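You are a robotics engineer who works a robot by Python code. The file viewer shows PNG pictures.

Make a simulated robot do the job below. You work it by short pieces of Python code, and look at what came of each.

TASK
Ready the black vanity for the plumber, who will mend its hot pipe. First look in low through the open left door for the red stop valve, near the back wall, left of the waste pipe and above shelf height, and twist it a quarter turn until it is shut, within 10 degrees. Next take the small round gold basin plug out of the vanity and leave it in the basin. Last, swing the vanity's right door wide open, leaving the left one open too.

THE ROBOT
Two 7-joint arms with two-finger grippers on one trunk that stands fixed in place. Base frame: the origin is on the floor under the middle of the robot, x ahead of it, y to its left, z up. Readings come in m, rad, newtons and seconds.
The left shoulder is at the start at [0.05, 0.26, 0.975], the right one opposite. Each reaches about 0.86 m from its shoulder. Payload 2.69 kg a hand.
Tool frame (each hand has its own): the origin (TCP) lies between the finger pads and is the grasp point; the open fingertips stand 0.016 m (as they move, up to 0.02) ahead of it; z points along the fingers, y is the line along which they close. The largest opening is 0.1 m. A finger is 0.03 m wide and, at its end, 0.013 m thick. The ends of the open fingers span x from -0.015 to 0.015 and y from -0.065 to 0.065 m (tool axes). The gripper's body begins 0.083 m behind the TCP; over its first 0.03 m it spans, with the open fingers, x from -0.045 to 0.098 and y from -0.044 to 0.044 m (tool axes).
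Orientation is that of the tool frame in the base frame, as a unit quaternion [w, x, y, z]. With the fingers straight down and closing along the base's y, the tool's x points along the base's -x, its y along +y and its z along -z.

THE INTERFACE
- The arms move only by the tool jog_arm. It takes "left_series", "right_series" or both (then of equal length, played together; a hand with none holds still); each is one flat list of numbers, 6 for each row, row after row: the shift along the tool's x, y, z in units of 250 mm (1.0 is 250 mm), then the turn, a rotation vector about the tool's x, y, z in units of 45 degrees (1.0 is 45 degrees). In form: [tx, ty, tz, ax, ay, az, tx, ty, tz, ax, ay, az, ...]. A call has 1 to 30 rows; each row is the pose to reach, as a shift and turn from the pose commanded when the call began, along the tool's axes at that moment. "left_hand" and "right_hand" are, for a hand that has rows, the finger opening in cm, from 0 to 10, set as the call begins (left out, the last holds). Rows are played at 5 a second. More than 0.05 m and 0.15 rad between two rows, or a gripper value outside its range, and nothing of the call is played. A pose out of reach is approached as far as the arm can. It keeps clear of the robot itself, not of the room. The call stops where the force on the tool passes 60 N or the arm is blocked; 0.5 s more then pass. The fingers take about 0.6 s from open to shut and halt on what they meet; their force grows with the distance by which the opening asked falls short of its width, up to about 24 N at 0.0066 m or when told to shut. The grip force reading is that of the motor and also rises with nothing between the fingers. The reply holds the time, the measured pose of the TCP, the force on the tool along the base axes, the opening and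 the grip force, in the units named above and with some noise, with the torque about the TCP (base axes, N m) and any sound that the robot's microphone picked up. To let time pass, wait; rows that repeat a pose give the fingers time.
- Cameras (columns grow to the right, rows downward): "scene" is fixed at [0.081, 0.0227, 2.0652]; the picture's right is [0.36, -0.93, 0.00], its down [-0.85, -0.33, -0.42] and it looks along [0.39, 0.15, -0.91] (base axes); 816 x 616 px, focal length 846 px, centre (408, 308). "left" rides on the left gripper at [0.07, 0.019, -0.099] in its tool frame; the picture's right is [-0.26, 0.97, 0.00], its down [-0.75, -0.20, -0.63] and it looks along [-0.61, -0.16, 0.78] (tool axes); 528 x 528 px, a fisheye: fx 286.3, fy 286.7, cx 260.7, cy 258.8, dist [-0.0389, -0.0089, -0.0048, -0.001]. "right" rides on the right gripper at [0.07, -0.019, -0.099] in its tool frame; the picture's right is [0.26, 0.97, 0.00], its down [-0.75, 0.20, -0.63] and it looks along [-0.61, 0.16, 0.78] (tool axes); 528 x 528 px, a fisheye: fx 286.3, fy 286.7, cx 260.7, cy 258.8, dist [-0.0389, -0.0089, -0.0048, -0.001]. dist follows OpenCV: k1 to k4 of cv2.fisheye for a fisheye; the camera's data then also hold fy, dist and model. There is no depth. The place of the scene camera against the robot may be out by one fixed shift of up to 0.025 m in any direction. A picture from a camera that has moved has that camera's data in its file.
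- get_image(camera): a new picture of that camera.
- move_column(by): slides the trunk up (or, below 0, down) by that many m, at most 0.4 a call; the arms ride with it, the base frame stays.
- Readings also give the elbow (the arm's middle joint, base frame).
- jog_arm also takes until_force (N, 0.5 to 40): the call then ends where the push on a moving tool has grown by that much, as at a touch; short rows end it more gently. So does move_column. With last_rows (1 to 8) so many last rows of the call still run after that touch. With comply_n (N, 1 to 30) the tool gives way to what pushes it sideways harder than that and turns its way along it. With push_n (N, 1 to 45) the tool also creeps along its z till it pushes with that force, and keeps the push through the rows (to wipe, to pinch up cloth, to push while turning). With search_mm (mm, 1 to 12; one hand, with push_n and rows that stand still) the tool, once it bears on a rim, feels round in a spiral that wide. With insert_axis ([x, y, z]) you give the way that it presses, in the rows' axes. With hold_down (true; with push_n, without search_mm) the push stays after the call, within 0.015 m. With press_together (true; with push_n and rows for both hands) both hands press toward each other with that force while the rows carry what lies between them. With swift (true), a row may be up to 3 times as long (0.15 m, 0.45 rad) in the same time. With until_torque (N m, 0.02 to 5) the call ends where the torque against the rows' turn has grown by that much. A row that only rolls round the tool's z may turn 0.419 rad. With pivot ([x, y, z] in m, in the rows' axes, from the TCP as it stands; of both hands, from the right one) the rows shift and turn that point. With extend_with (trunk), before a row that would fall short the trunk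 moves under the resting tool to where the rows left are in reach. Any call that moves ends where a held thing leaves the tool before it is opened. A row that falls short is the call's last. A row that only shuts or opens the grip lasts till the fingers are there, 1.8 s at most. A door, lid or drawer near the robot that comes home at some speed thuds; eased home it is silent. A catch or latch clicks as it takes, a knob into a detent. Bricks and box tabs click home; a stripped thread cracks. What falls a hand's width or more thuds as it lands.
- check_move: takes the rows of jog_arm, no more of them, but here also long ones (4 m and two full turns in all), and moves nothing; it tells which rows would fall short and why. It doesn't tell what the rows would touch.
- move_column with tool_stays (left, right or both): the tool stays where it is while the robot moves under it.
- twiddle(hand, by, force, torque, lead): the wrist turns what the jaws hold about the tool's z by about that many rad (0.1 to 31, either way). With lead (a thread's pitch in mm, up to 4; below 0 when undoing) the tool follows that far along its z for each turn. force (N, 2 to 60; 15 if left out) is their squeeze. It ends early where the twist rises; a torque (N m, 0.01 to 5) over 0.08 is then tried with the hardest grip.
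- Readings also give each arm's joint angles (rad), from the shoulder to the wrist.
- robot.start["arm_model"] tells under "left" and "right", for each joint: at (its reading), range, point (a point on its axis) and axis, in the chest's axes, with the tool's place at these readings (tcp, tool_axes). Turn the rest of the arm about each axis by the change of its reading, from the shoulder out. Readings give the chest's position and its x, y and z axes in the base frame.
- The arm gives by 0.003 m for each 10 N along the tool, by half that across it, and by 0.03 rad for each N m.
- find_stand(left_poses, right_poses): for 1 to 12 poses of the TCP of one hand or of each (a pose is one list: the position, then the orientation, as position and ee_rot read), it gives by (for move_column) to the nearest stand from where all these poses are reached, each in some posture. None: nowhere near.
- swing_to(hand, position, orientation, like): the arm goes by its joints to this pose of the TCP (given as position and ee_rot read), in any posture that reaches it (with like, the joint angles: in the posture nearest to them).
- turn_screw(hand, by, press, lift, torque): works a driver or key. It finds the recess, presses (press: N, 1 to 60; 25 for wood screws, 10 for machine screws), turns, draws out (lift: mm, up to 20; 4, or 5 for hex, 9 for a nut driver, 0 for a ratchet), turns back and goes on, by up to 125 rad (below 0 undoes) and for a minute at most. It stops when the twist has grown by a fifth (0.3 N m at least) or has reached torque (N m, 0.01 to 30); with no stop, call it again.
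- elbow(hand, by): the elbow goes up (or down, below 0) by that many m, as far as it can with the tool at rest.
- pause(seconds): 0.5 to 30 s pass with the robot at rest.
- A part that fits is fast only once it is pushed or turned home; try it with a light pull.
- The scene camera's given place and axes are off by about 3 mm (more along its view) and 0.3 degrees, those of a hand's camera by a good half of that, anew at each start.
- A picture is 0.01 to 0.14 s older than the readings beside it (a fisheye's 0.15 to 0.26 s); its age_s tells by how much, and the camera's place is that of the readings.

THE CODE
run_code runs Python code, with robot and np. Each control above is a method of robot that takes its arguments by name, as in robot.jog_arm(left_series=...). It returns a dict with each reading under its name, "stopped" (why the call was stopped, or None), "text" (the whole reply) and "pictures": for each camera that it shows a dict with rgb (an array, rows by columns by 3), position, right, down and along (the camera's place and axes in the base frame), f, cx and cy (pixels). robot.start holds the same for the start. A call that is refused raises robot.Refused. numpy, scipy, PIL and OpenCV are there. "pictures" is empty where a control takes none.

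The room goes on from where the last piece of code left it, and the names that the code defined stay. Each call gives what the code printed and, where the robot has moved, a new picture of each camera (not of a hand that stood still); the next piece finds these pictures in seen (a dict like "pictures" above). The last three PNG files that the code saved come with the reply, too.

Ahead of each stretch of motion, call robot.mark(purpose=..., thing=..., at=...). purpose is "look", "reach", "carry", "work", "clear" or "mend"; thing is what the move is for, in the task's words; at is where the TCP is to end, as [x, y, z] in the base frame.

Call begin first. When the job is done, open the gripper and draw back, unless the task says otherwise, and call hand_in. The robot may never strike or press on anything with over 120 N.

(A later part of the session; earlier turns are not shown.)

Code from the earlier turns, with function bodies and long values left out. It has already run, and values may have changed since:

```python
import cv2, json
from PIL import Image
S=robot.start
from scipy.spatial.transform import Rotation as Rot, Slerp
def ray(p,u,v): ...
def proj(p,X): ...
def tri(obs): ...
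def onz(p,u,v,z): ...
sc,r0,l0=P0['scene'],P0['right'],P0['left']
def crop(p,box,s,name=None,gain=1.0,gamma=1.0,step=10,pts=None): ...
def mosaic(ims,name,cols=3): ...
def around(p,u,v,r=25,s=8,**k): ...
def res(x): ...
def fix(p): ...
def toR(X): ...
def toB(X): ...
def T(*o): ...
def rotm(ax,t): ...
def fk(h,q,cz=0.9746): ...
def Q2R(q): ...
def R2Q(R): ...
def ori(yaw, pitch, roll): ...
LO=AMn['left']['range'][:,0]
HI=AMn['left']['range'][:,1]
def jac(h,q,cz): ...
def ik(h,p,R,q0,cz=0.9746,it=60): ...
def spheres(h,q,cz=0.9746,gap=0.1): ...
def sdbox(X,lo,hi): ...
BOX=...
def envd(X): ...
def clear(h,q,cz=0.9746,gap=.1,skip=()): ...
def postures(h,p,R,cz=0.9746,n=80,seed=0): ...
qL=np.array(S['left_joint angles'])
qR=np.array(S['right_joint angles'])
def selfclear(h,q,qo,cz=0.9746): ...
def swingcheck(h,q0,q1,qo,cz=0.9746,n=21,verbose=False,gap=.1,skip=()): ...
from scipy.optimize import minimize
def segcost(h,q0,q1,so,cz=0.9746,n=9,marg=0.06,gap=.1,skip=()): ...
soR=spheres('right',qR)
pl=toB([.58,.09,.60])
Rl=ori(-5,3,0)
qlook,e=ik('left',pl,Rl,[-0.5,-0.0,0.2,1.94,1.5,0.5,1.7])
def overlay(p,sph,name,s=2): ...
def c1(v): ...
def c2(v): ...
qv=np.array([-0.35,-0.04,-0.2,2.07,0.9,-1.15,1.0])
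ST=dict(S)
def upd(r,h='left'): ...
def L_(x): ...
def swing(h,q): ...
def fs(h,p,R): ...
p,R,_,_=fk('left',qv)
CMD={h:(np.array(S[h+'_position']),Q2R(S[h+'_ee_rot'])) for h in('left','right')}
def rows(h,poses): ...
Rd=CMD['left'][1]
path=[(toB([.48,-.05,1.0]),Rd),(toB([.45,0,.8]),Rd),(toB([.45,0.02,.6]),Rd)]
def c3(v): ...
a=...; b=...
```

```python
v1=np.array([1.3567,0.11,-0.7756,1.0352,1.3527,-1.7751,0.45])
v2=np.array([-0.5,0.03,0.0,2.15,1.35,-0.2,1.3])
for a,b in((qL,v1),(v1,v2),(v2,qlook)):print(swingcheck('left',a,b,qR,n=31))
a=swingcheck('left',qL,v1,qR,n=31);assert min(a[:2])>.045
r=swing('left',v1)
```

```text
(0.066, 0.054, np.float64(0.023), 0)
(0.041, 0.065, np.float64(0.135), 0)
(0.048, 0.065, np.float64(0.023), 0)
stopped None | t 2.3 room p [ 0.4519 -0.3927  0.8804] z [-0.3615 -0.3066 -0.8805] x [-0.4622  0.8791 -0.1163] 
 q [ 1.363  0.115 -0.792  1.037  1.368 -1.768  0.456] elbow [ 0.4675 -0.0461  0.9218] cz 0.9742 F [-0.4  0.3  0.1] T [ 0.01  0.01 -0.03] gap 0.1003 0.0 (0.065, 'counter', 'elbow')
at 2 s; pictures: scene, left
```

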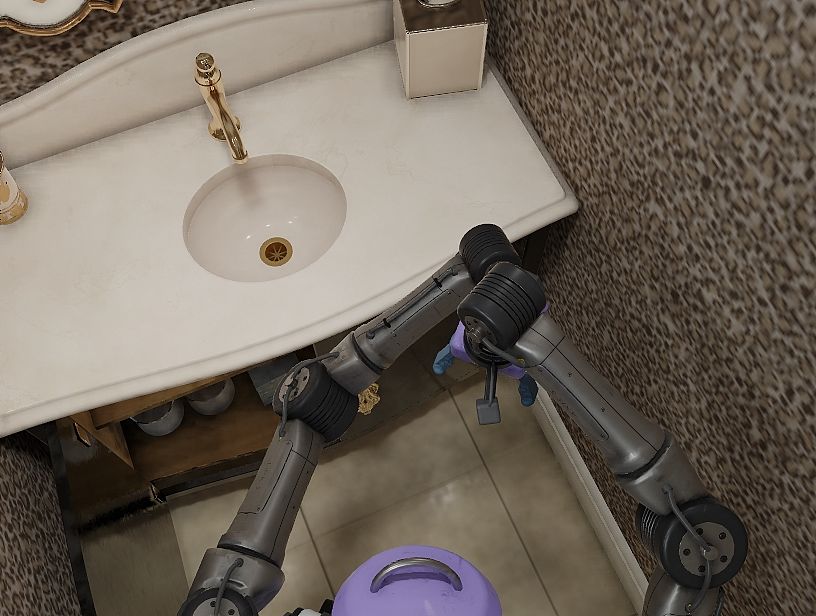

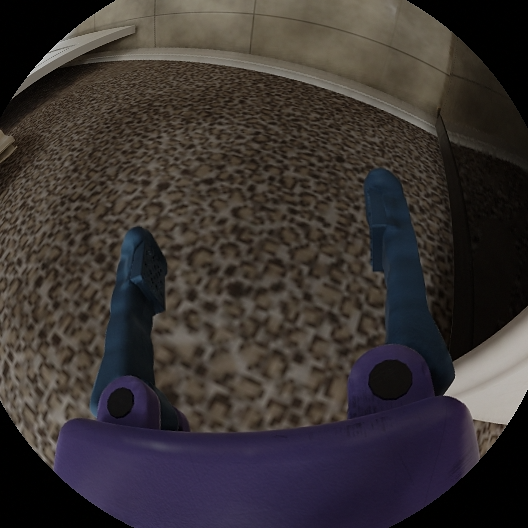

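```python
s1=fix(seen['scene']);l1=seen['left']
def qn(h='left'):return np.array(ST[h+'_joint angles'])
v2=np.array([-0.55,0.0,-0.04,2.19,1.33,-0.25,1.25])
a=swingcheck('left',qn(),v2,qR,n=31);b=swingcheck('left',v2,qlook,qR,n=31);print(a,b);assert min(a[:2])>.045 and min(b[:2])>.04
r=swing('left',v2)
l2=robot.get_image(camera='left')['pictures']['left']
b=swingcheck('left',qn(),qlook,qR,n=31);print(b)
assert min(b[:2])>.035
r=swing('left',qlook)
Image.fromarray(l2['rgb']).save('a.png')
```

```text
(0.05, 0.054, np.float64(0.149), 0) (0.048, 0.054, np.float64(0.027), 0)
stopped None | t 6.5 room p [ 0.4333 -0.1405  0.6869] z [ 0.5157 -0.8567  0.0142] x [-0.4554 -0.26    0.8514] 
 q [-0.55   0.017 -0.047  2.187  1.344 -0.234  1.243] elbow [0.1044 0.2684 0.6829] cz 0.9749 F [-0.8  0.2 -0.5] T [0. 0. 0.] gap 0.1003 0.0 (0.06, 'ldoor', 'elbow')
(0.048, 0.06, np.float64(0.027), 0)
stopped None | t 8.1 room p [0.5793 0.0912 0.6011] z [ 0.9947 -0.0894 -0.0514] x [ 0.0514 -0.0028  0.9987] 
 q [-0.546  0.023  0.22   1.936  1.489  0.473  1.838] elbow [0.1111 0.2696 0.6822] cz 0.9745 F [-0.1 -0.4 -0.6] T [ 0.02 -0.03 -0.02] gap 0.1003 0.0 (0.05, 'ldoor', 'fore')
at 8 s; pictures: scene, left, a.png
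```

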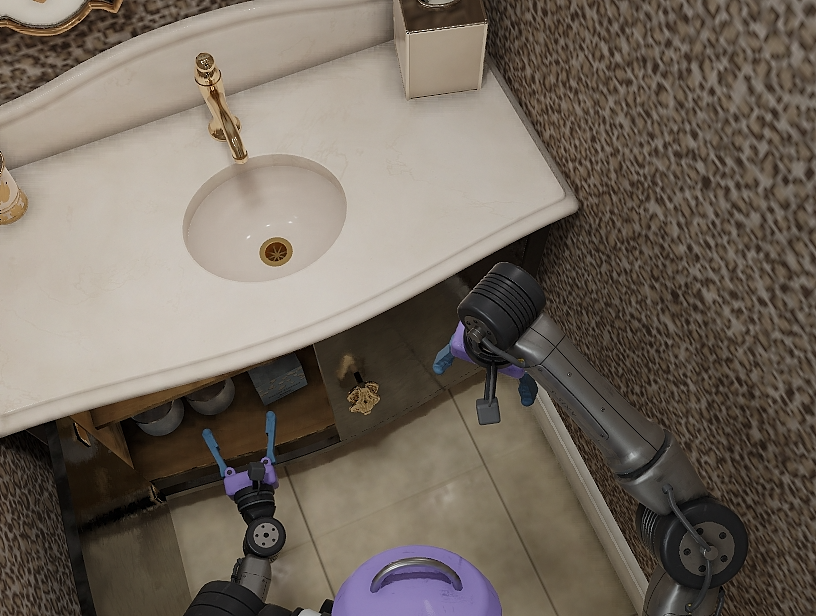

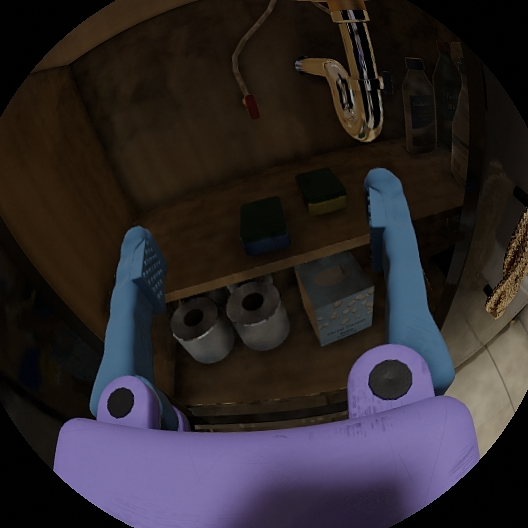

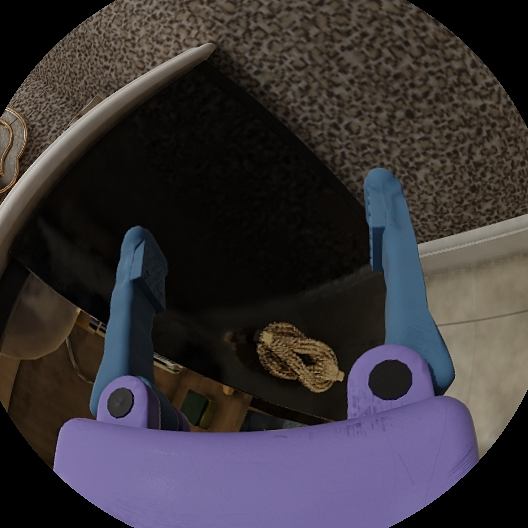

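```python
def avg(cam,n=8):
    ps=[robot.get_image(camera=cam)['pictures'][cam] for _ in range(n)]
    p=dict(ps[-1]);p['rgb']=np.mean([x['rgb'].astype(float) for x in ps],axis=0)
    for k in('position','right','down','along'):p[k]=np.mean([x[k] for x in ps],axis=0)
    return p
s2=fix(seen['scene'])
l3=avg('left');r3=avg('right',4)
crop(l3,(180,0,500,280),4,'a.png',1.6,.65,step=20)
crop(l2,(0,240,360,450),4,'b.png',1.6,.65,step=20)
crop(r3,(320,60,528,240),6,'c.png',1.2,.8,step=20)
```

```text
at 8 s; pictures: a.png, b.png, c.png
```

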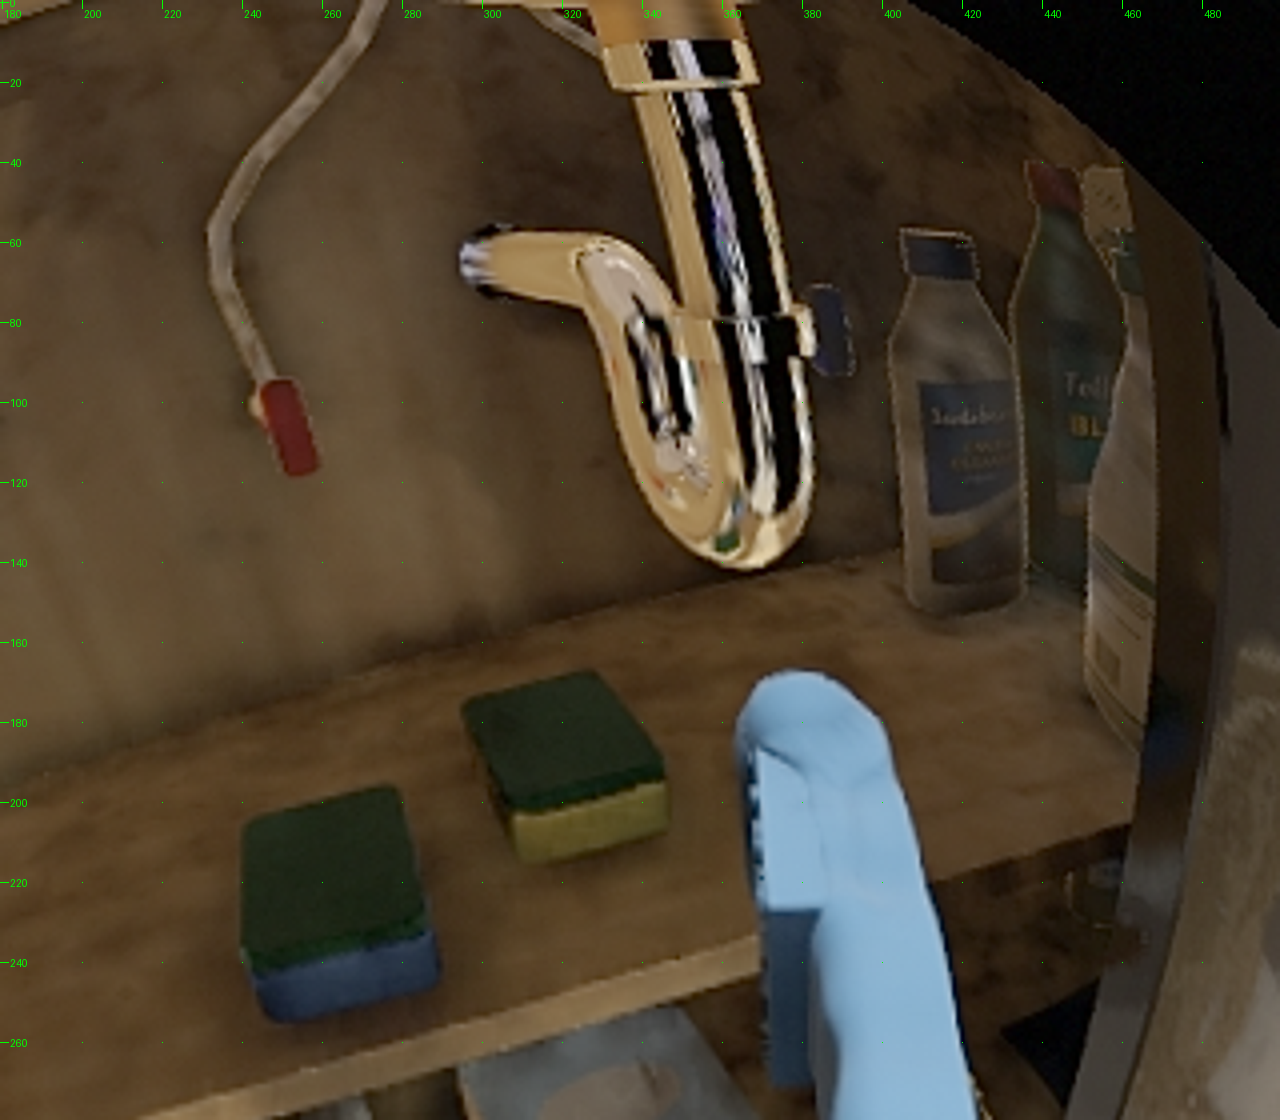

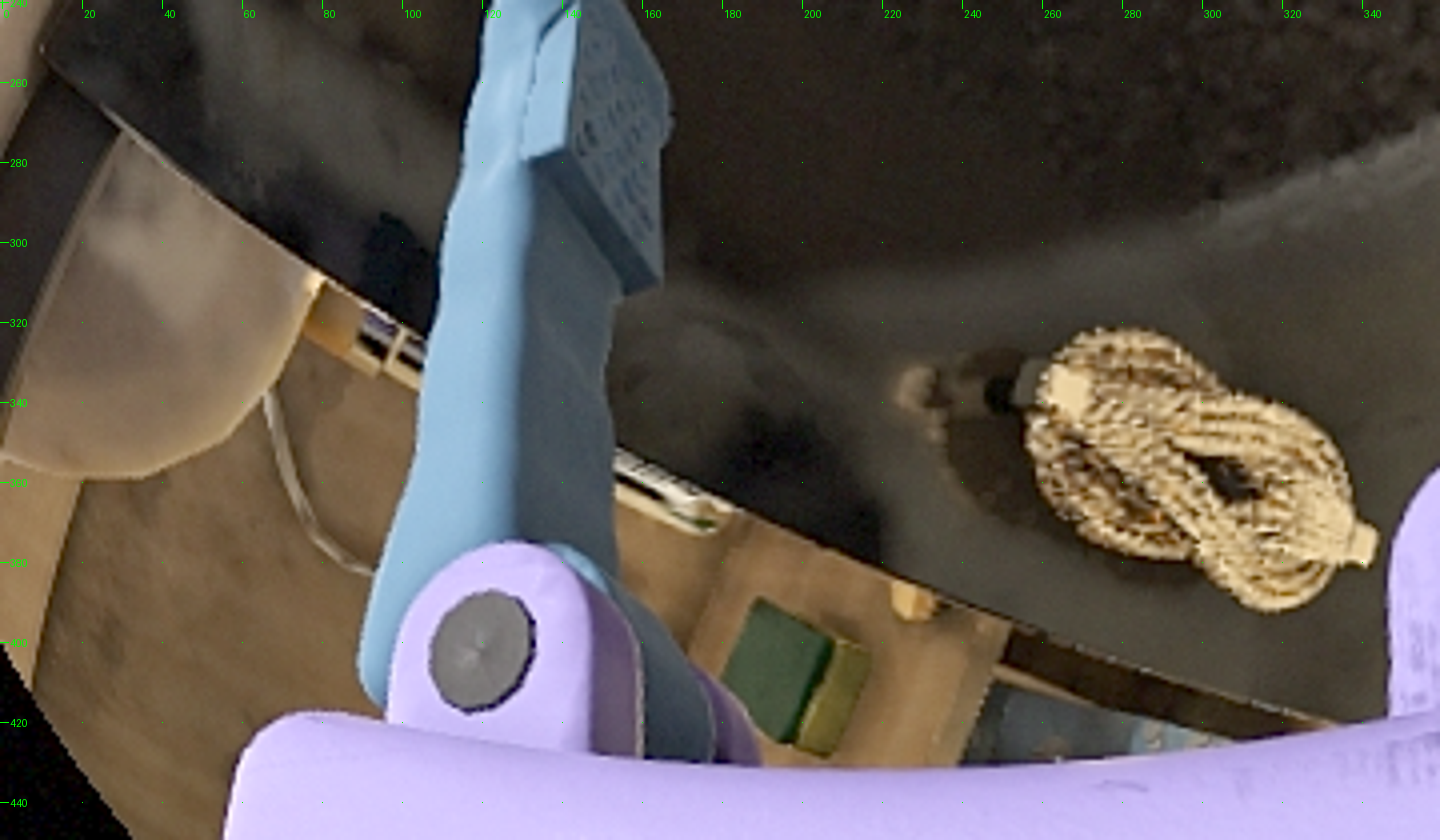

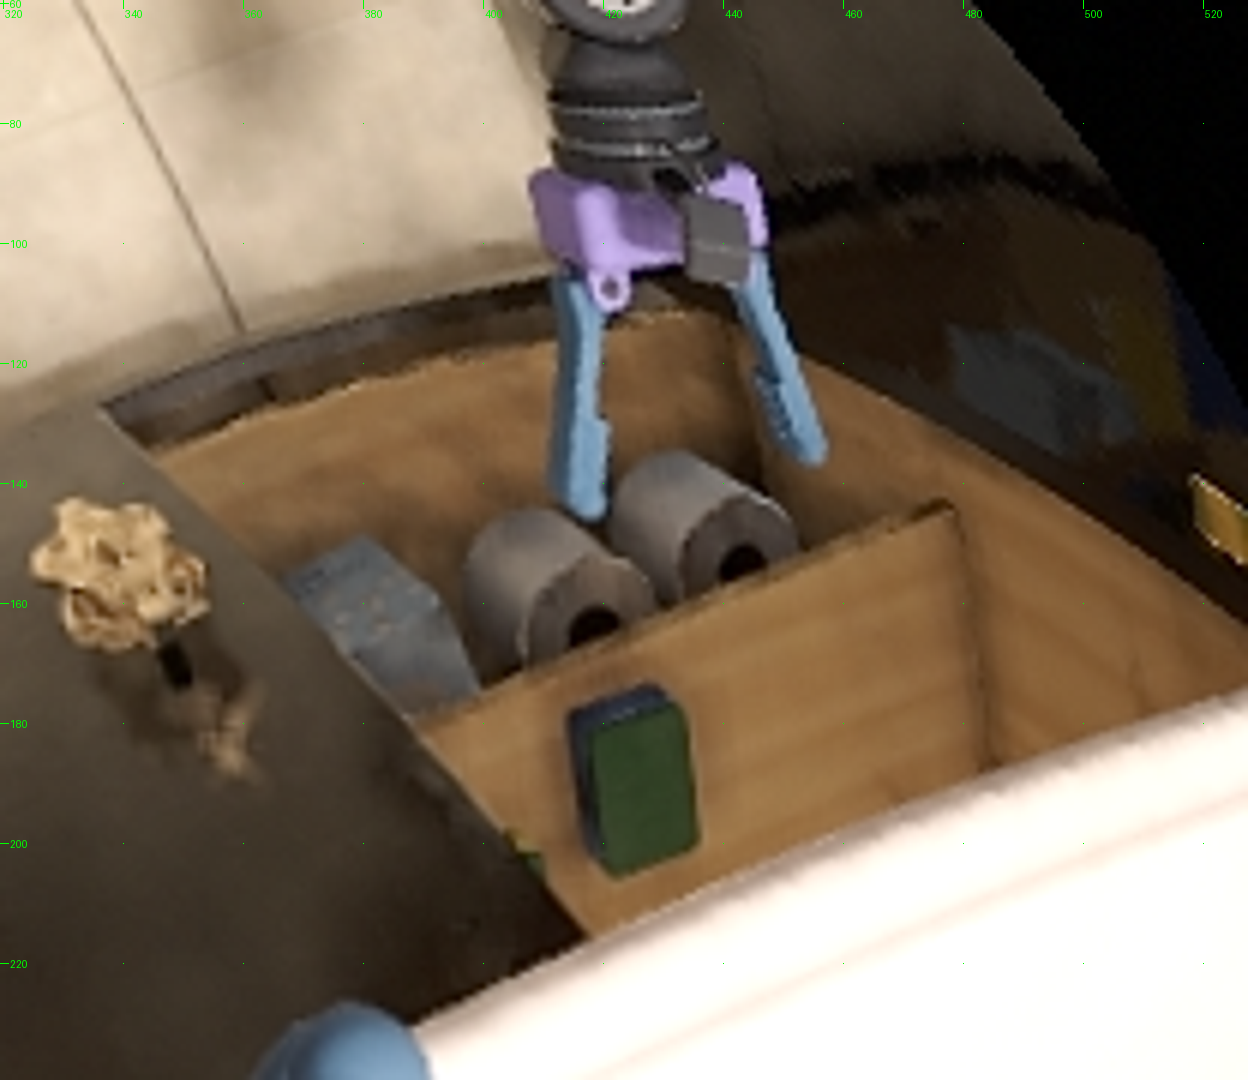

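```python
print('ysponge front-right bottom',T((l2,217,402),(l3,346,207)))
print('ysponge front-left bottom',T((l2,206,428),(l3,311,215)))
print('ysponge back-right top',T((l2,190,389),(l3,327,167.5)))
print('bsponge back-left top',T((r3,435.5,200),(l3,240,205)))
print('bsponge front-left bottom',T((r3,428.5,173.5),(l3,246,255)))
print('hose bend',T((l2,78,372.5),(l3,234,56)))
print('trap bottom',T((l2,181,369),(l3,365,141)))
print('collar',T((l2,97.5,327),(l3,350,21)))
def ona(p,u,v,a):
    o,d=ray(p,u,v);o=toR(o);d=toR(d);return o+d*(a-o[0])/d[0]
for z in(.41,.42):
    print('shelf back',toR(onz(l3,260,170,z)),toR(onz(l3,340,149,z)),'front',toR(onz(l3,220,277,z)),toR(onz(l3,366,234,z)),'plug',toR(onz(l2,230,390,z)))
for a in(.88,.92,.96,1.0): print('valve',ona(l3,251.5,106,a),ona(l3,249,95,a),ona(l3,254.5,117.5,a),'blue',ona(l3,387.5,82,a))
print('rail',ona(l2,30,272,.635),ona(l2,1,338,.635),'door top',ona(l2,10,252,.614))
print('pull',T((l2,266,337),(l0,279,97)),T((l2,342,376),(r0,331,143.5)))
```

```text
ysponge front-right bottom (array([ 0.8666, -0.035 ,  0.4121]), [0.0025, 0.0025])
ysponge front-left bottom (array([0.8561, 0.0274, 0.4194]), [0.0009, 0.0009])
ysponge back-right top (array([ 0.9536, -0.0334,  0.444 ]), [0.001, 0.001])
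bsponge back-left top (array([0.8718, 0.1271, 0.4583]), [0.0042, 0.0042])
bsponge front-left bottom (array([0.788 , 0.1323, 0.4263]), [0.004, 0.004])
hose bend (array([1.0545, 0.0704, 0.6847]), [0.0, 0.0])
trap bottom (array([ 0.8484, -0.0713,  0.5262]), [0.0006, 0.0006])
collar (array([ 0.8135, -0.0674,  0.7032]), [0.0001, 0.0001])
shelf back [1.1008 0.0889 0.41  ] [ 1.1092 -0.1111  0.41  ] front [0.7795 0.1805 0.41  ] [ 0.7874 -0.0383  0.41  ] plug [ 0.8466 -0.0717  0.41  ]
shelf back [1.0776 0.0885 0.42  ] [ 1.0857 -0.1039  0.42  ] front [0.7684 0.1767 0.42  ] [ 0.776  -0.0338  0.42  ] plug [ 0.831  -0.0721  0.42  ]
valve [0.88   0.071  0.6039] [0.88   0.0699 0.6205] [0.88   0.0717 0.5863] blue [ 0.88   -0.1373  0.6052]
valve [0.92   0.0702 0.5967] [0.92  0.069 0.615] [0.92   0.0708 0.5773] blue [ 0.92   -0.1593  0.5981]
valve [0.96   0.0693 0.5895] [0.96   0.068  0.6094] [0.96   0.07   0.5683] blue [ 0.96   -0.1812  0.591 ]
valve [1.     0.0684 0.5823] [1.     0.067  0.6039] [1.     0.0692 0.5593] blue [ 1.     -0.2032  0.5839]
rail [ 0.635  -0.0793  0.807 ] [ 0.635  -0.0003  0.8077] door top [ 0.614  -0.0816  0.8326]
pull (array([ 0.5863, -0.1428,  0.5611]), [0.0028, 0.0028]) (array([ 0.5752, -0.1443,  0.4271]), [0.0007, 0.0007])
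at 8 s; pictures: none, as the robot has not moved
```

```python
print(ST['trunk travel left (down, up)'])
robot.mark(purpose='reach',thing='red stop valve',at=L_(toB([.80,.072,.60])))
r=robot.move_column(by=ST['trunk travel left (down, up)'][0]);upd(r);print(ST['trunk travel left (down, up)'],ST['chest position'],ST['chest axes'])
l4=avg('left')
def redblob(p):
    a=p['rgb'].astype(float);a=cv2.resize(a,None,fx=4,fy=4,interpolation=cv2.INTER_CUBIC)
    m=((a[...,0]>2.1*a[...,1])&(a[...,0]>1.8*a[...,2])&(a[...,0]>30)).astype(np.uint8)
    n,lab,st,c=cv2.connectedComponentsWithStats(m);i=1+st[1:,4].argmax()
    pts=(np.argwhere(lab==i)[:,::-1]+.5)/4-.5
    return pts.mean(0),cv2.minAreaRect(pts.astype(np.float32)),st[i,4]/16
b3=redblob(l3);b4=redblob(l4);print(b3,b4,T((l3,*b3[0]),(l4,*b4[0])))
crop(l4,(180,0,500,280),4,'a.png',1.6,.65,step=20)
```

```text
[-0.033, 0.29]
stopped None | t 9.2 room p [0.5813 0.0901 0.5671] z [ 0.9948 -0.0875 -0.0523] x [ 0.0521 -0.0046  0.9986] 
 q [-0.545  0.017  0.222  1.937  1.489  0.471  1.834] elbow [0.1094 0.2662 0.6507] cz 0.9415 F [ 0.3  0.3 -0.8] T [0.01 0.02 0.01] gap 0.1003 0.0 (0.051, 'ldoor', 'fore')
[0.0, 0.323] [-0.0009, 0.0003, 0.9415] [[1.0, 0.0, 0.0], [0.0, 1.0, 0.0], [0.0, 0.0, 1.0]]
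(array([250.884 , 106.1646]), ((250.1412353515625, 106.1331558227539), (22.480613708496094, 11.84797477722168), 85.71085357666016), np.float64(129.875)) (array([245.4474,  85.7323]), ((245.40611267089844, 87.60686492919922), (14.405533790588379, 9.303238868713379), 86.3086166381836), np.float64(72.6875)) (array([0.9244, 0.0704, 0.5959]), [0.0006, 0.0006])
at 9 s; pictures: scene, right, left, a.png
```

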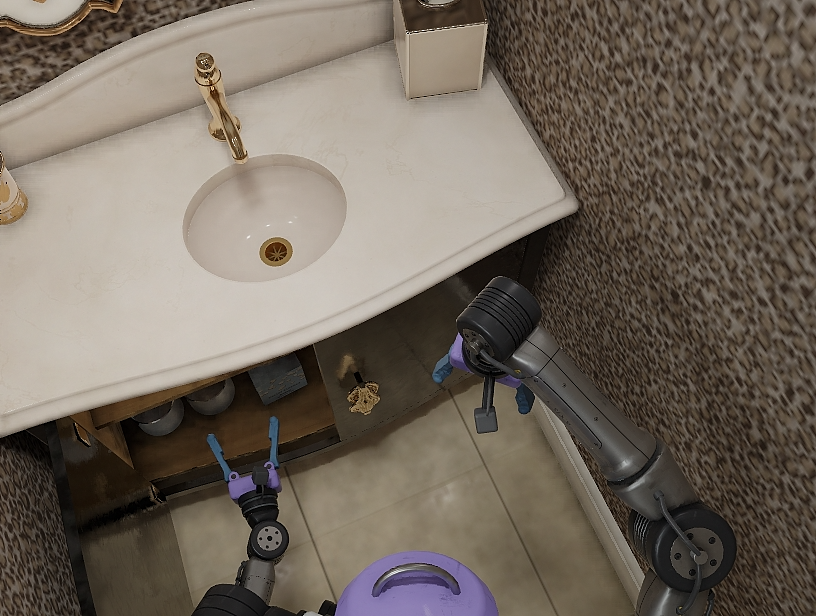

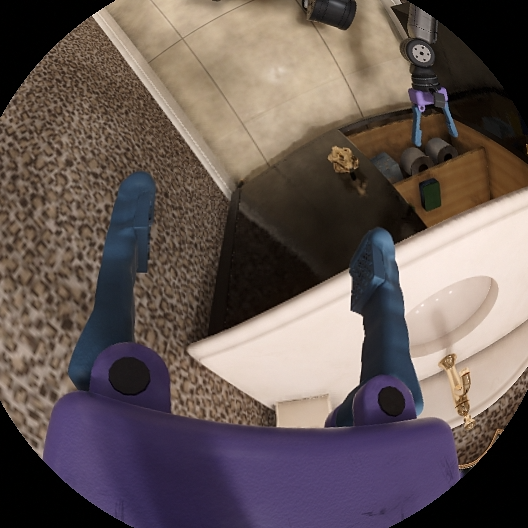

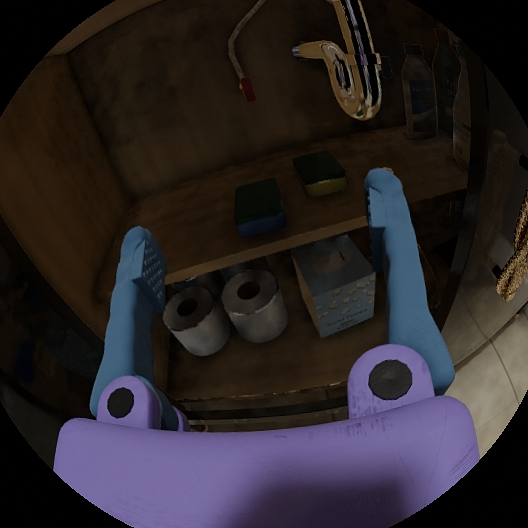

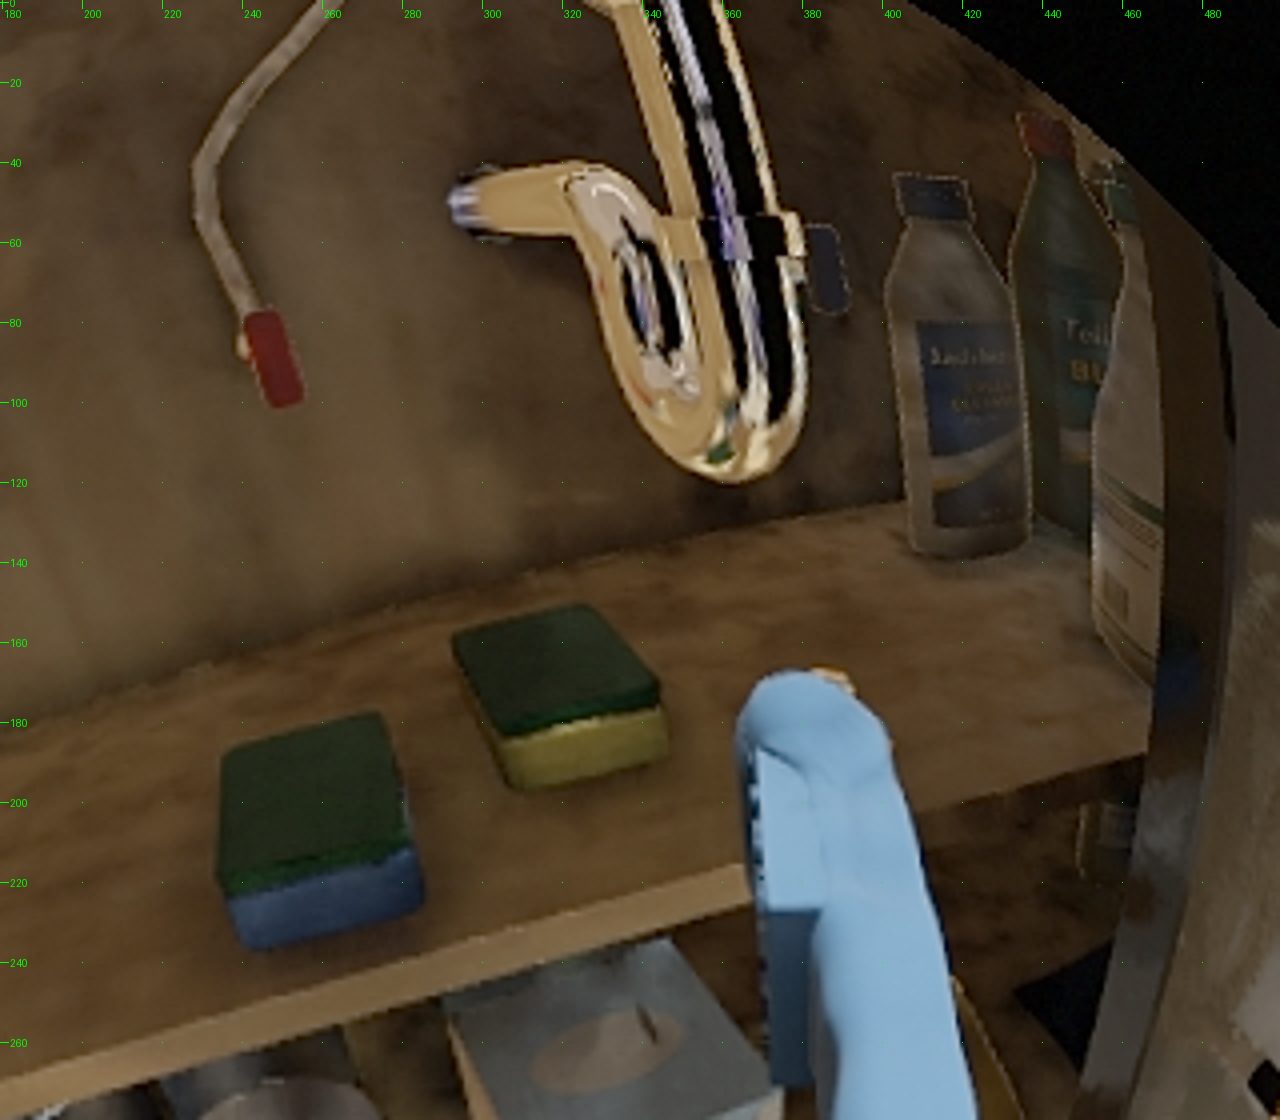

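```python
def redblob(p):
    a=p['rgb'].astype(float);a=cv2.resize(a,None,fx=4,fy=4,interpolation=cv2.INTER_CUBIC)
    m=((a[...,0]>2.3*a[...,1])&(a[...,0]>1.8*a[...,2])&(a[...,0]>16)).astype(np.uint8)
    n,lab,st,c=cv2.connectedComponentsWithStats(m);i=1+st[1:,4].argmax()
    pts=(np.argwhere(lab==i)[:,::-1]+.5)/4-.5
    return pts.mean(0),cv2.minAreaRect(pts.astype(np.float32)),st[i,4]/16
b3=redblob(l3);b4=redblob(l4);print(b3,b4,T((l3,*b3[0]),(l4,*b4[0])))
print(T((l3,249,94.5),(l4,245,77)),T((l3,254.3,118),(l4,251,101)),T((l3,385.5,71),(l4,384.5,55.5)))
cz=0.9415
for pitch in (0,5,10,15,20,25):
  for yaw in(0,-6):
    a=0.9;q=qn()
    while True:
        q2,e=ik('left',toB([a+.002,.069,.583]),ori(yaw,pitch,0),q,cz,100)
        if e>1e-3:break
        a+=.002;q=q2
    print(pitch,yaw,round(a,3),q,clear('left',q,cz))
```

```text
(array([251.8009, 106.5267]), ((251.2056121826172, 106.72084045410156), (24.899564743041992, 11.01794719696045), 71.96571350097656), np.float64(219.75)) (array([247.8261,  89.2631]), ((246.82296752929688, 89.6121597290039), (24.75835609436035, 12.149422645568848), 72.89727020263672), np.float64(228.25)) (array([1.0103, 0.0668, 0.5792]), [0.0011, 0.0011])
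(array([1.0036, 0.0654, 0.6042]), [0.0012, 0.0012]) (array([1.0176, 0.0679, 0.5543]), [0.0016, 0.0016]) (array([ 1.0009, -0.2056,  0.6073]), [0.0022, 0.0022])
0 0 0.956 [ 0.8343  0.4988 -0.2495  0.1227  0.9971  0.5659  2.8109] (0.046, 'basin', 'body')
0 -6 0.958 [ 0.8138  0.5483 -0.4793  0.1457  1.0242  0.5411  3.002 ] (0.053, 'basin', 'body')
5 0 0.966 [ 0.8304  0.5151 -0.1811  0.1869  1.0712  0.4342  2.6726] (0.04, 'basin', 'body')
5 -6 0.968 [ 0.8308  0.5651 -0.4337  0.1732  1.0304  0.4124  2.9456] (0.041, 'rail', 'fore')
10 0 0.974 [ 0.8511  0.5303 -0.1816  0.2078  1.2529  0.3275  2.4888] (0.035, 'basin', 'body')
10 -6 0.976 [ 0.9259  0.4496  1.3094  0.19    1.9788 -0.2954  0.2335] (0.028, 'rail', 'fore')
15 0 0.98 [ 0.8865  0.5336 -0.1032  0.1993  1.4347  0.234   2.2207] (0.022, 'rail', 'fore')
15 -6 0.982 [ 0.949   0.4734  1.1732  0.172   2.0156 -0.1754  0.3152] (0.016, 'rail', 'fore')
20 0 0.984 [ 0.9478  0.538  -0.0677  0.1464  1.7576  0.1737  1.8414] (0.005, 'rail', 'fore')
20 -6 0.986 [ 0.9645  0.5067  0.863   0.1482  2.0582 -0.0523  0.5701] (0.004, 'rail', 'fore')
25 0 0.986 [ 0.992   0.5451 -0.0381  0.1229  2.3414  0.1695  1.2123] (-0.009, 'rail', 'fore')
25 -6 0.9 [-0.545  0.017  0.222  1.937  1.489  0.471  1.834] (0.051, 'ldoor', 'fore')
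at 9 s; pictures: none, as the robot has not moved
```

```python
BOX['back']=([1.075,-.6,0],[1.3,.5,2]);BOX['trap']=([.785,-.093,.52],[.92,-.047,.75]);BOX['waste']=([.9,-.09,.62],[1.08,-.05,.68])
BOX['bsponge']=([.785,.058,.42],[.89,.135,.455]);BOX['ysponge']=([.85,-.04,.42],[.955,.035,.45]);BOX['shelf']=([.765,-.5,.40],[1.1,.37,.42])
def envd(X):
    X=toR(X);D={k:sdbox(X,*v) for k,v in BOX.items()}
    Y=X.copy();Y[:,0]-=0.2*(X[:,1]+.079)**2
    D['counter']=sdbox(Y,[.585,-.58,.825],[1.1,.42,.87])
    D['rail']=sdbox(Y,[.625,-.58,.80],[.67,.42,.87])
    D['rdoor']=sdbox(Y,[.61,-.52,.19],[.637,-.078,.835])
    D['basin']=np.where(X[:,2]<.83,np.linalg.norm(X-[.83,-.073,.87],axis=1)-.15,1)
    return D
for q in postures('left',toB([.885,.078,.607]),ori(-6,14,0),cz,n=120):
    if np.abs(q-qn()).max()<1.6: print(np.round(q,2),toR(fk('left',q,cz)[2][3]),swingcheck('left',qn(),q,qR,cz))
```

```text
[ 0.39  0.2   0.67  1.22  0.05 -0.33  2.99] [0.3672 0.1189 0.6509] (0.024, 0.065, np.float64(0.041), 0)
[ 0.55  0.05  0.95  1.22  0.34 -0.37  2.37] [0.3692 0.0582 0.6665] (0.037, 0.065, np.float64(0.023), 0)
[ 0.65 -0.    1.12  1.22  0.44 -0.42  2.07] [0.3756 0.0276 0.6833] (0.04, 0.065, np.float64(0.043), 0)
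[ 0.79 -0.05  1.34  1.22  0.51 -0.49  1.76] [ 0.3885 -0.0044  0.7112] (0.042, 0.062, np.float64(0.078), 0)
[ 0.97 -0.07  1.63  1.22  0.52 -0.58  1.44] [ 0.4108 -0.0316  0.7535] (0.042, 0.062, np.float64(0.129), 0)
[ 0.61  1.09 -1.06  1.22  2.69  0.72  2.03] [0.4841 0.2939 0.8099] (-0.049, 0.065, np.float64(0.204), np.float64(0.017))
[ 0.33  0.95 -0.52  1.22  2.63  0.62  1.72] [0.4521 0.2924 0.7571] (-0.047, 0.065, np.float64(0.122), np.float64(0.023))
[ 0.22  0.71 -0.08  1.22  2.63  0.49  1.31] [0.4152 0.2625 0.7018] (-0.021, 0.065, np.float64(0.071), np.float64(0.027))
[0.23 0.53 0.18 1.22 2.72 0.41 0.92] [0.3918 0.2229 0.671 ] (-0.007, 0.065, np.float64(0.053), np.float64(0.028))
[0.28 0.4  0.37 1.22 2.86 0.36 0.55] [0.3785 0.1856 0.6563] (0.007, 0.065, np.float64(0.048), np.float64(0.029))
at 9 s; pictures: none, as the robot has not moved
```

```python
qp,e=ik('left',toB([.885,.078,.607]),ori(-6,14,0),[0.62,0.02,1.07,1.22,0.42,-0.4,2.15],cz)
a=swingcheck('left',qn(),qp,qR,cz,n=11,verbose=True);print(qp,a);assert a[0]>.03
robot.mark(purpose='reach',thing='red stop valve',at=L_(toB([.885,.078,.607])))
r=swing('left',qp)
l5=avg('left');b5=redblob(l5);print(b5,T((l3,*b3[0]),(l4,*b4[0]),(l5,*b5[0])))
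crop(l5,(0,0,528,528),2,'a.png',1.6,.65,step=40)
```

```text
0.0 [0.5801 0.0906 0.5672] [ 0.995  -0.0864 -0.0508] elb [0.1078 0.2687 0.6493] (0.051, 'ldoor', 'fore') (0.399, 0.065) 0.0
0.1 [0.6223 0.0883 0.5822] [ 0.995  -0.0979  0.0181] elb [0.1341 0.2462 0.6336] (0.042, 'ldoor', 'elbow') (0.395, 0.066) 0.009
0.2 [0.6624 0.0888 0.5956] [ 0.9928 -0.1015  0.0629] elb [0.1613 0.2226 0.6219] (0.04, 'ldoor', 'elbow') (0.391, 0.068) 0.018
0.3 [0.7002 0.0917 0.6068] [ 0.9916 -0.0976  0.0847] elb [0.1892 0.1984 0.6145] (0.051, 'ldoor', 'elbow') (0.387, 0.069) 0.025
0.4 [0.7357 0.0963 0.6152] [ 0.9926 -0.0874  0.0848] elb [0.2174 0.1739 0.6114] (0.071, 'ldoor', 'elbow') (0.382, 0.07) 0.03
0.5 [0.7685 0.1015 0.6205] [ 0.9952 -0.0732  0.065 ] elb [0.2455 0.1492 0.6124] (0.08, 'trap', 'finger') (0.377, 0.072) 0.034
0.6 [0.7984 0.1059 0.6224] [ 0.9979 -0.0588  0.0273] elb [0.2733 0.1249 0.6177] (0.084, 'trap', 'finger') (0.372, 0.073) 0.036
0.7 [0.8251 0.1076 0.6211] [ 0.9985 -0.049  -0.026 ] elb [0.3002 0.1011 0.6271] (0.083, 'basin', 'body') (0.367, 0.074) 0.035
0.8 [0.8485 0.1047 0.6173] [ 0.9946 -0.0494 -0.0917] elb [0.3261 0.0782 0.6404] (0.069, 'basin', 'body') (0.361, 0.082) 0.029
0.9 [0.8685 0.0953 0.612 ] [ 0.984  -0.0654 -0.1655] elb [0.3506 0.0564 0.6574] (0.057, 'basin', 'body') (0.353, 0.096) 0.018
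1.0 [0.885 0.078 0.607] [ 0.965  -0.1014 -0.2419] elb [0.3735 0.036  0.678 ] (0.044, 'basin', 'body') (0.34, 0.113) 0.0
[ 0.617   0.0104  1.0752  1.2219  0.4156 -0.4032  2.153 ] (0.04, 0.065, np.float64(0.036), 0)
stopped None | t 12.1 room p [0.8851 0.0783 0.6073] z [ 0.9657 -0.101  -0.2393] x [ 0.2383 -0.0221  0.9709] 
 q [ 0.632  0.003  1.098  1.22   0.433 -0.405  2.112] elbow [0.3726 0.0311 0.6804] cz 0.9405 F [-0.4  0.1 -0.4] T [0.01 0.02 0.01] gap 0.1003 0.1 (0.044, 'basin', 'body')
(array([261.572 , 159.8094]), ((261.88751220703125, 160.03750610351562), (54.549285888671875, 23.16368293762207), 71.56504821777344), np.float64(1150.0625)) (array([0.9876, 0.0665, 0.5825]), [0.0021, 0.0008, 0.0017])
at 12 s; pictures: scene, left, a.png
```

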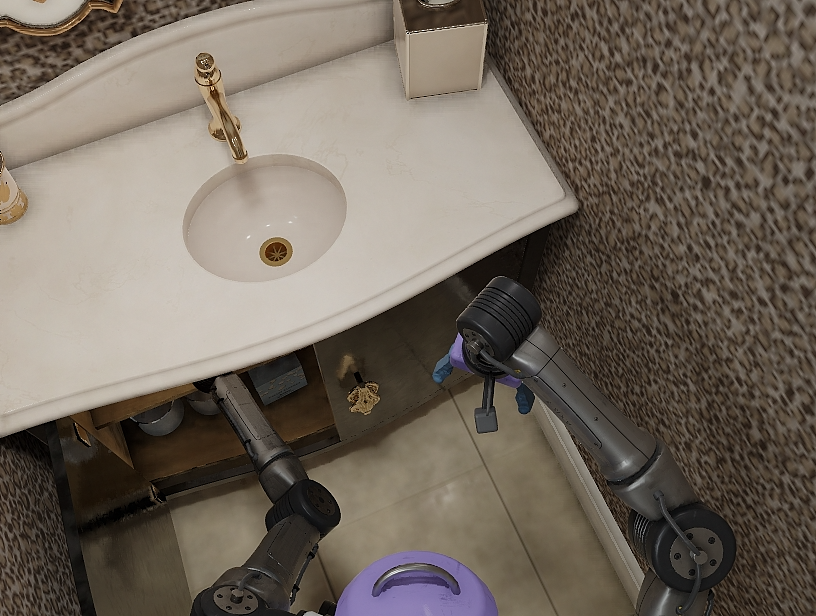

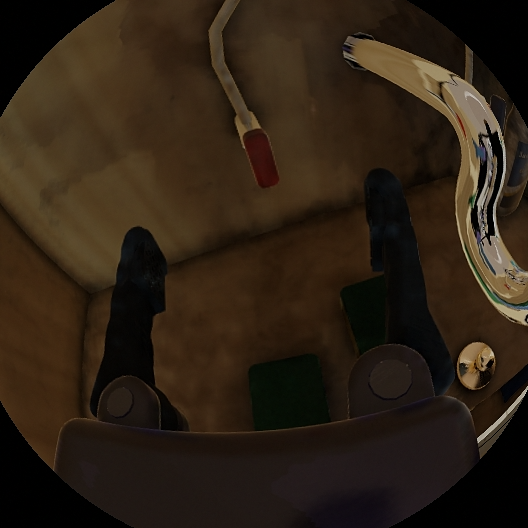

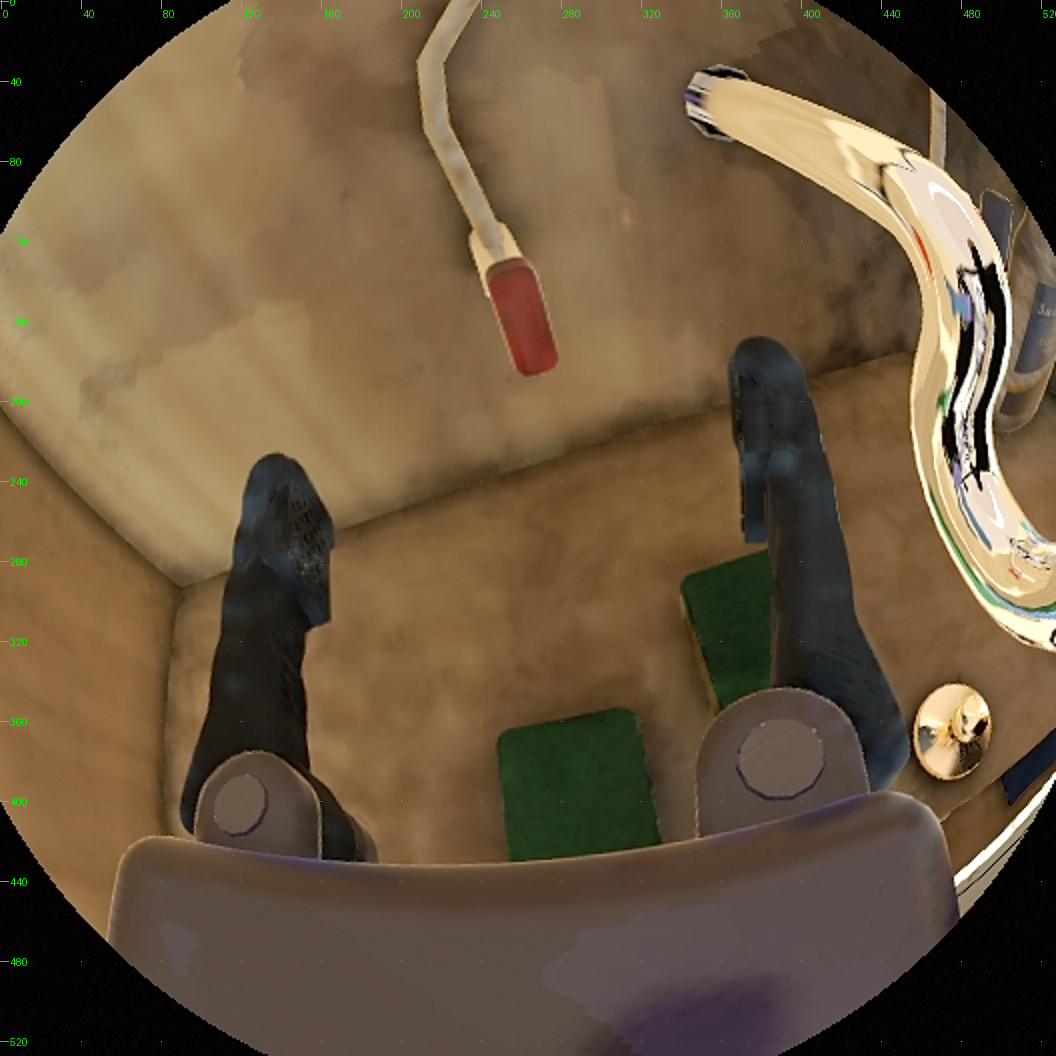

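```python
mosaic([crop(l5,(225,105,295,195),9,None,2.2,.7),crop(l5,(445,330,515,400),9,None,1.2,.7),crop(l3,(235,88,270,125),18,None,2.2,.7,step=5),crop(l2,(212,372,247,407),18,None,1.6,.7,step=5)],'a.png',2)
print(T((l3,254.3,118),(l4,251,101),(l5,270.5,186.5)))
print(T((l3,249,95.3),(l4,245,77.5),(l5,255,135)))
print('plug',T((l2,230,389),(l5,476,365)),T((l2,224,386),(l5,485,358),(l4,386,170)))
print('corner',T((l5,90,293),(l3,133,214),(l4,130,202)))
print(ST['trunk travel left (down, up)'],ST['chest position'])
```

```text
(array([0.9798, 0.0673, 0.5615]), [0.0033, 0.0012, 0.0029])
(array([0.9873, 0.0655, 0.6047]), [0.002, 0.0006, 0.0015])
plug (array([ 0.812 , -0.0787,  0.4367]), [0.0053, 0.0053]) (array([ 0.8112, -0.0819,  0.455 ]), [0.0085, 0.0051, 0.004])
corner (array([1.0628, 0.4016, 0.4197]), [0.0063, 0.0073, 0.0017])
[0.0, 0.323] [0.0005, -0.0004, 0.9405]
at 12 s; pictures: a.png
```

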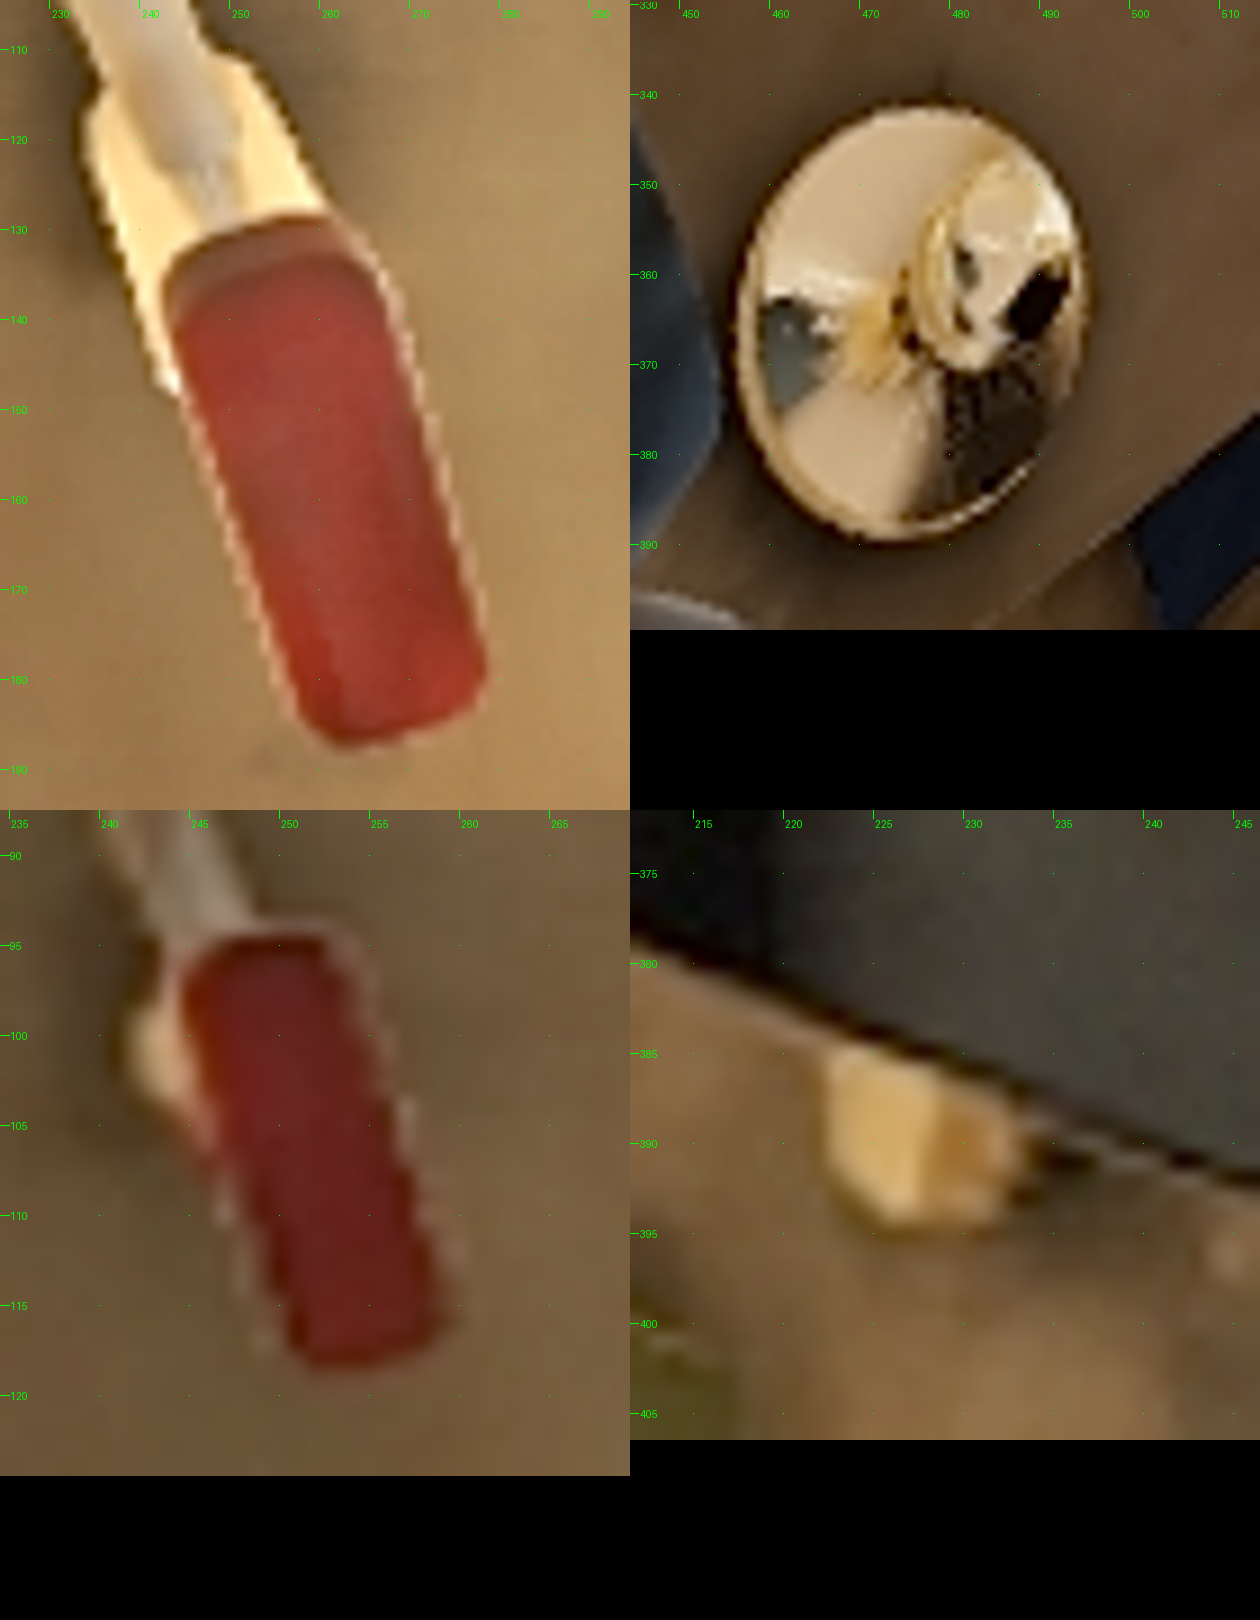

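```python
CMD['left']=fk('left',qp,0.9415)[:2]
print(toR(CMD['left'][0]))
for pitch in(12,16,20):
  for a in(.965,.972,.978,.984):
    p=toB([a,.0675,.585])
    t=robot.check_move(left_series=rows('left',[(p,ori(-6,pitch,0)),(p,ori(-6,pitch,45)),(p,ori(-6,pitch,95))]))['text'];print(pitch,a,t, '|',fs('left',p,ori(-6,pitch,0)))
```

```text
[0.885 0.078 0.607]
12 0.965 every row is in reach | by: None
12 0.972 every row is in reach | by: None
12 0.978 every row is in reach | by: None
12 0.984 left hand would fall short: row 1, 2, 3 (row 1: the arm is stretched; short by 0.007 m and 0.0 rad; no clear posture reaches the last pose from here; with extend_with the robot looks for a place from which the rows are in reach) | by: None
16 0.965 every row is in reach | by: None
16 0.972 every row is in reach | by: None
16 0.978 every row is in reach | by: None
16 0.984 every row is in reach | by: None
20 0.965 every row is in reach | by: None
20 0.972 every row is in reach | by: None
20 0.978 every row is in reach | by: None
20 0.984 every row is in reach | by: None
at 12 s; pictures: scene
```

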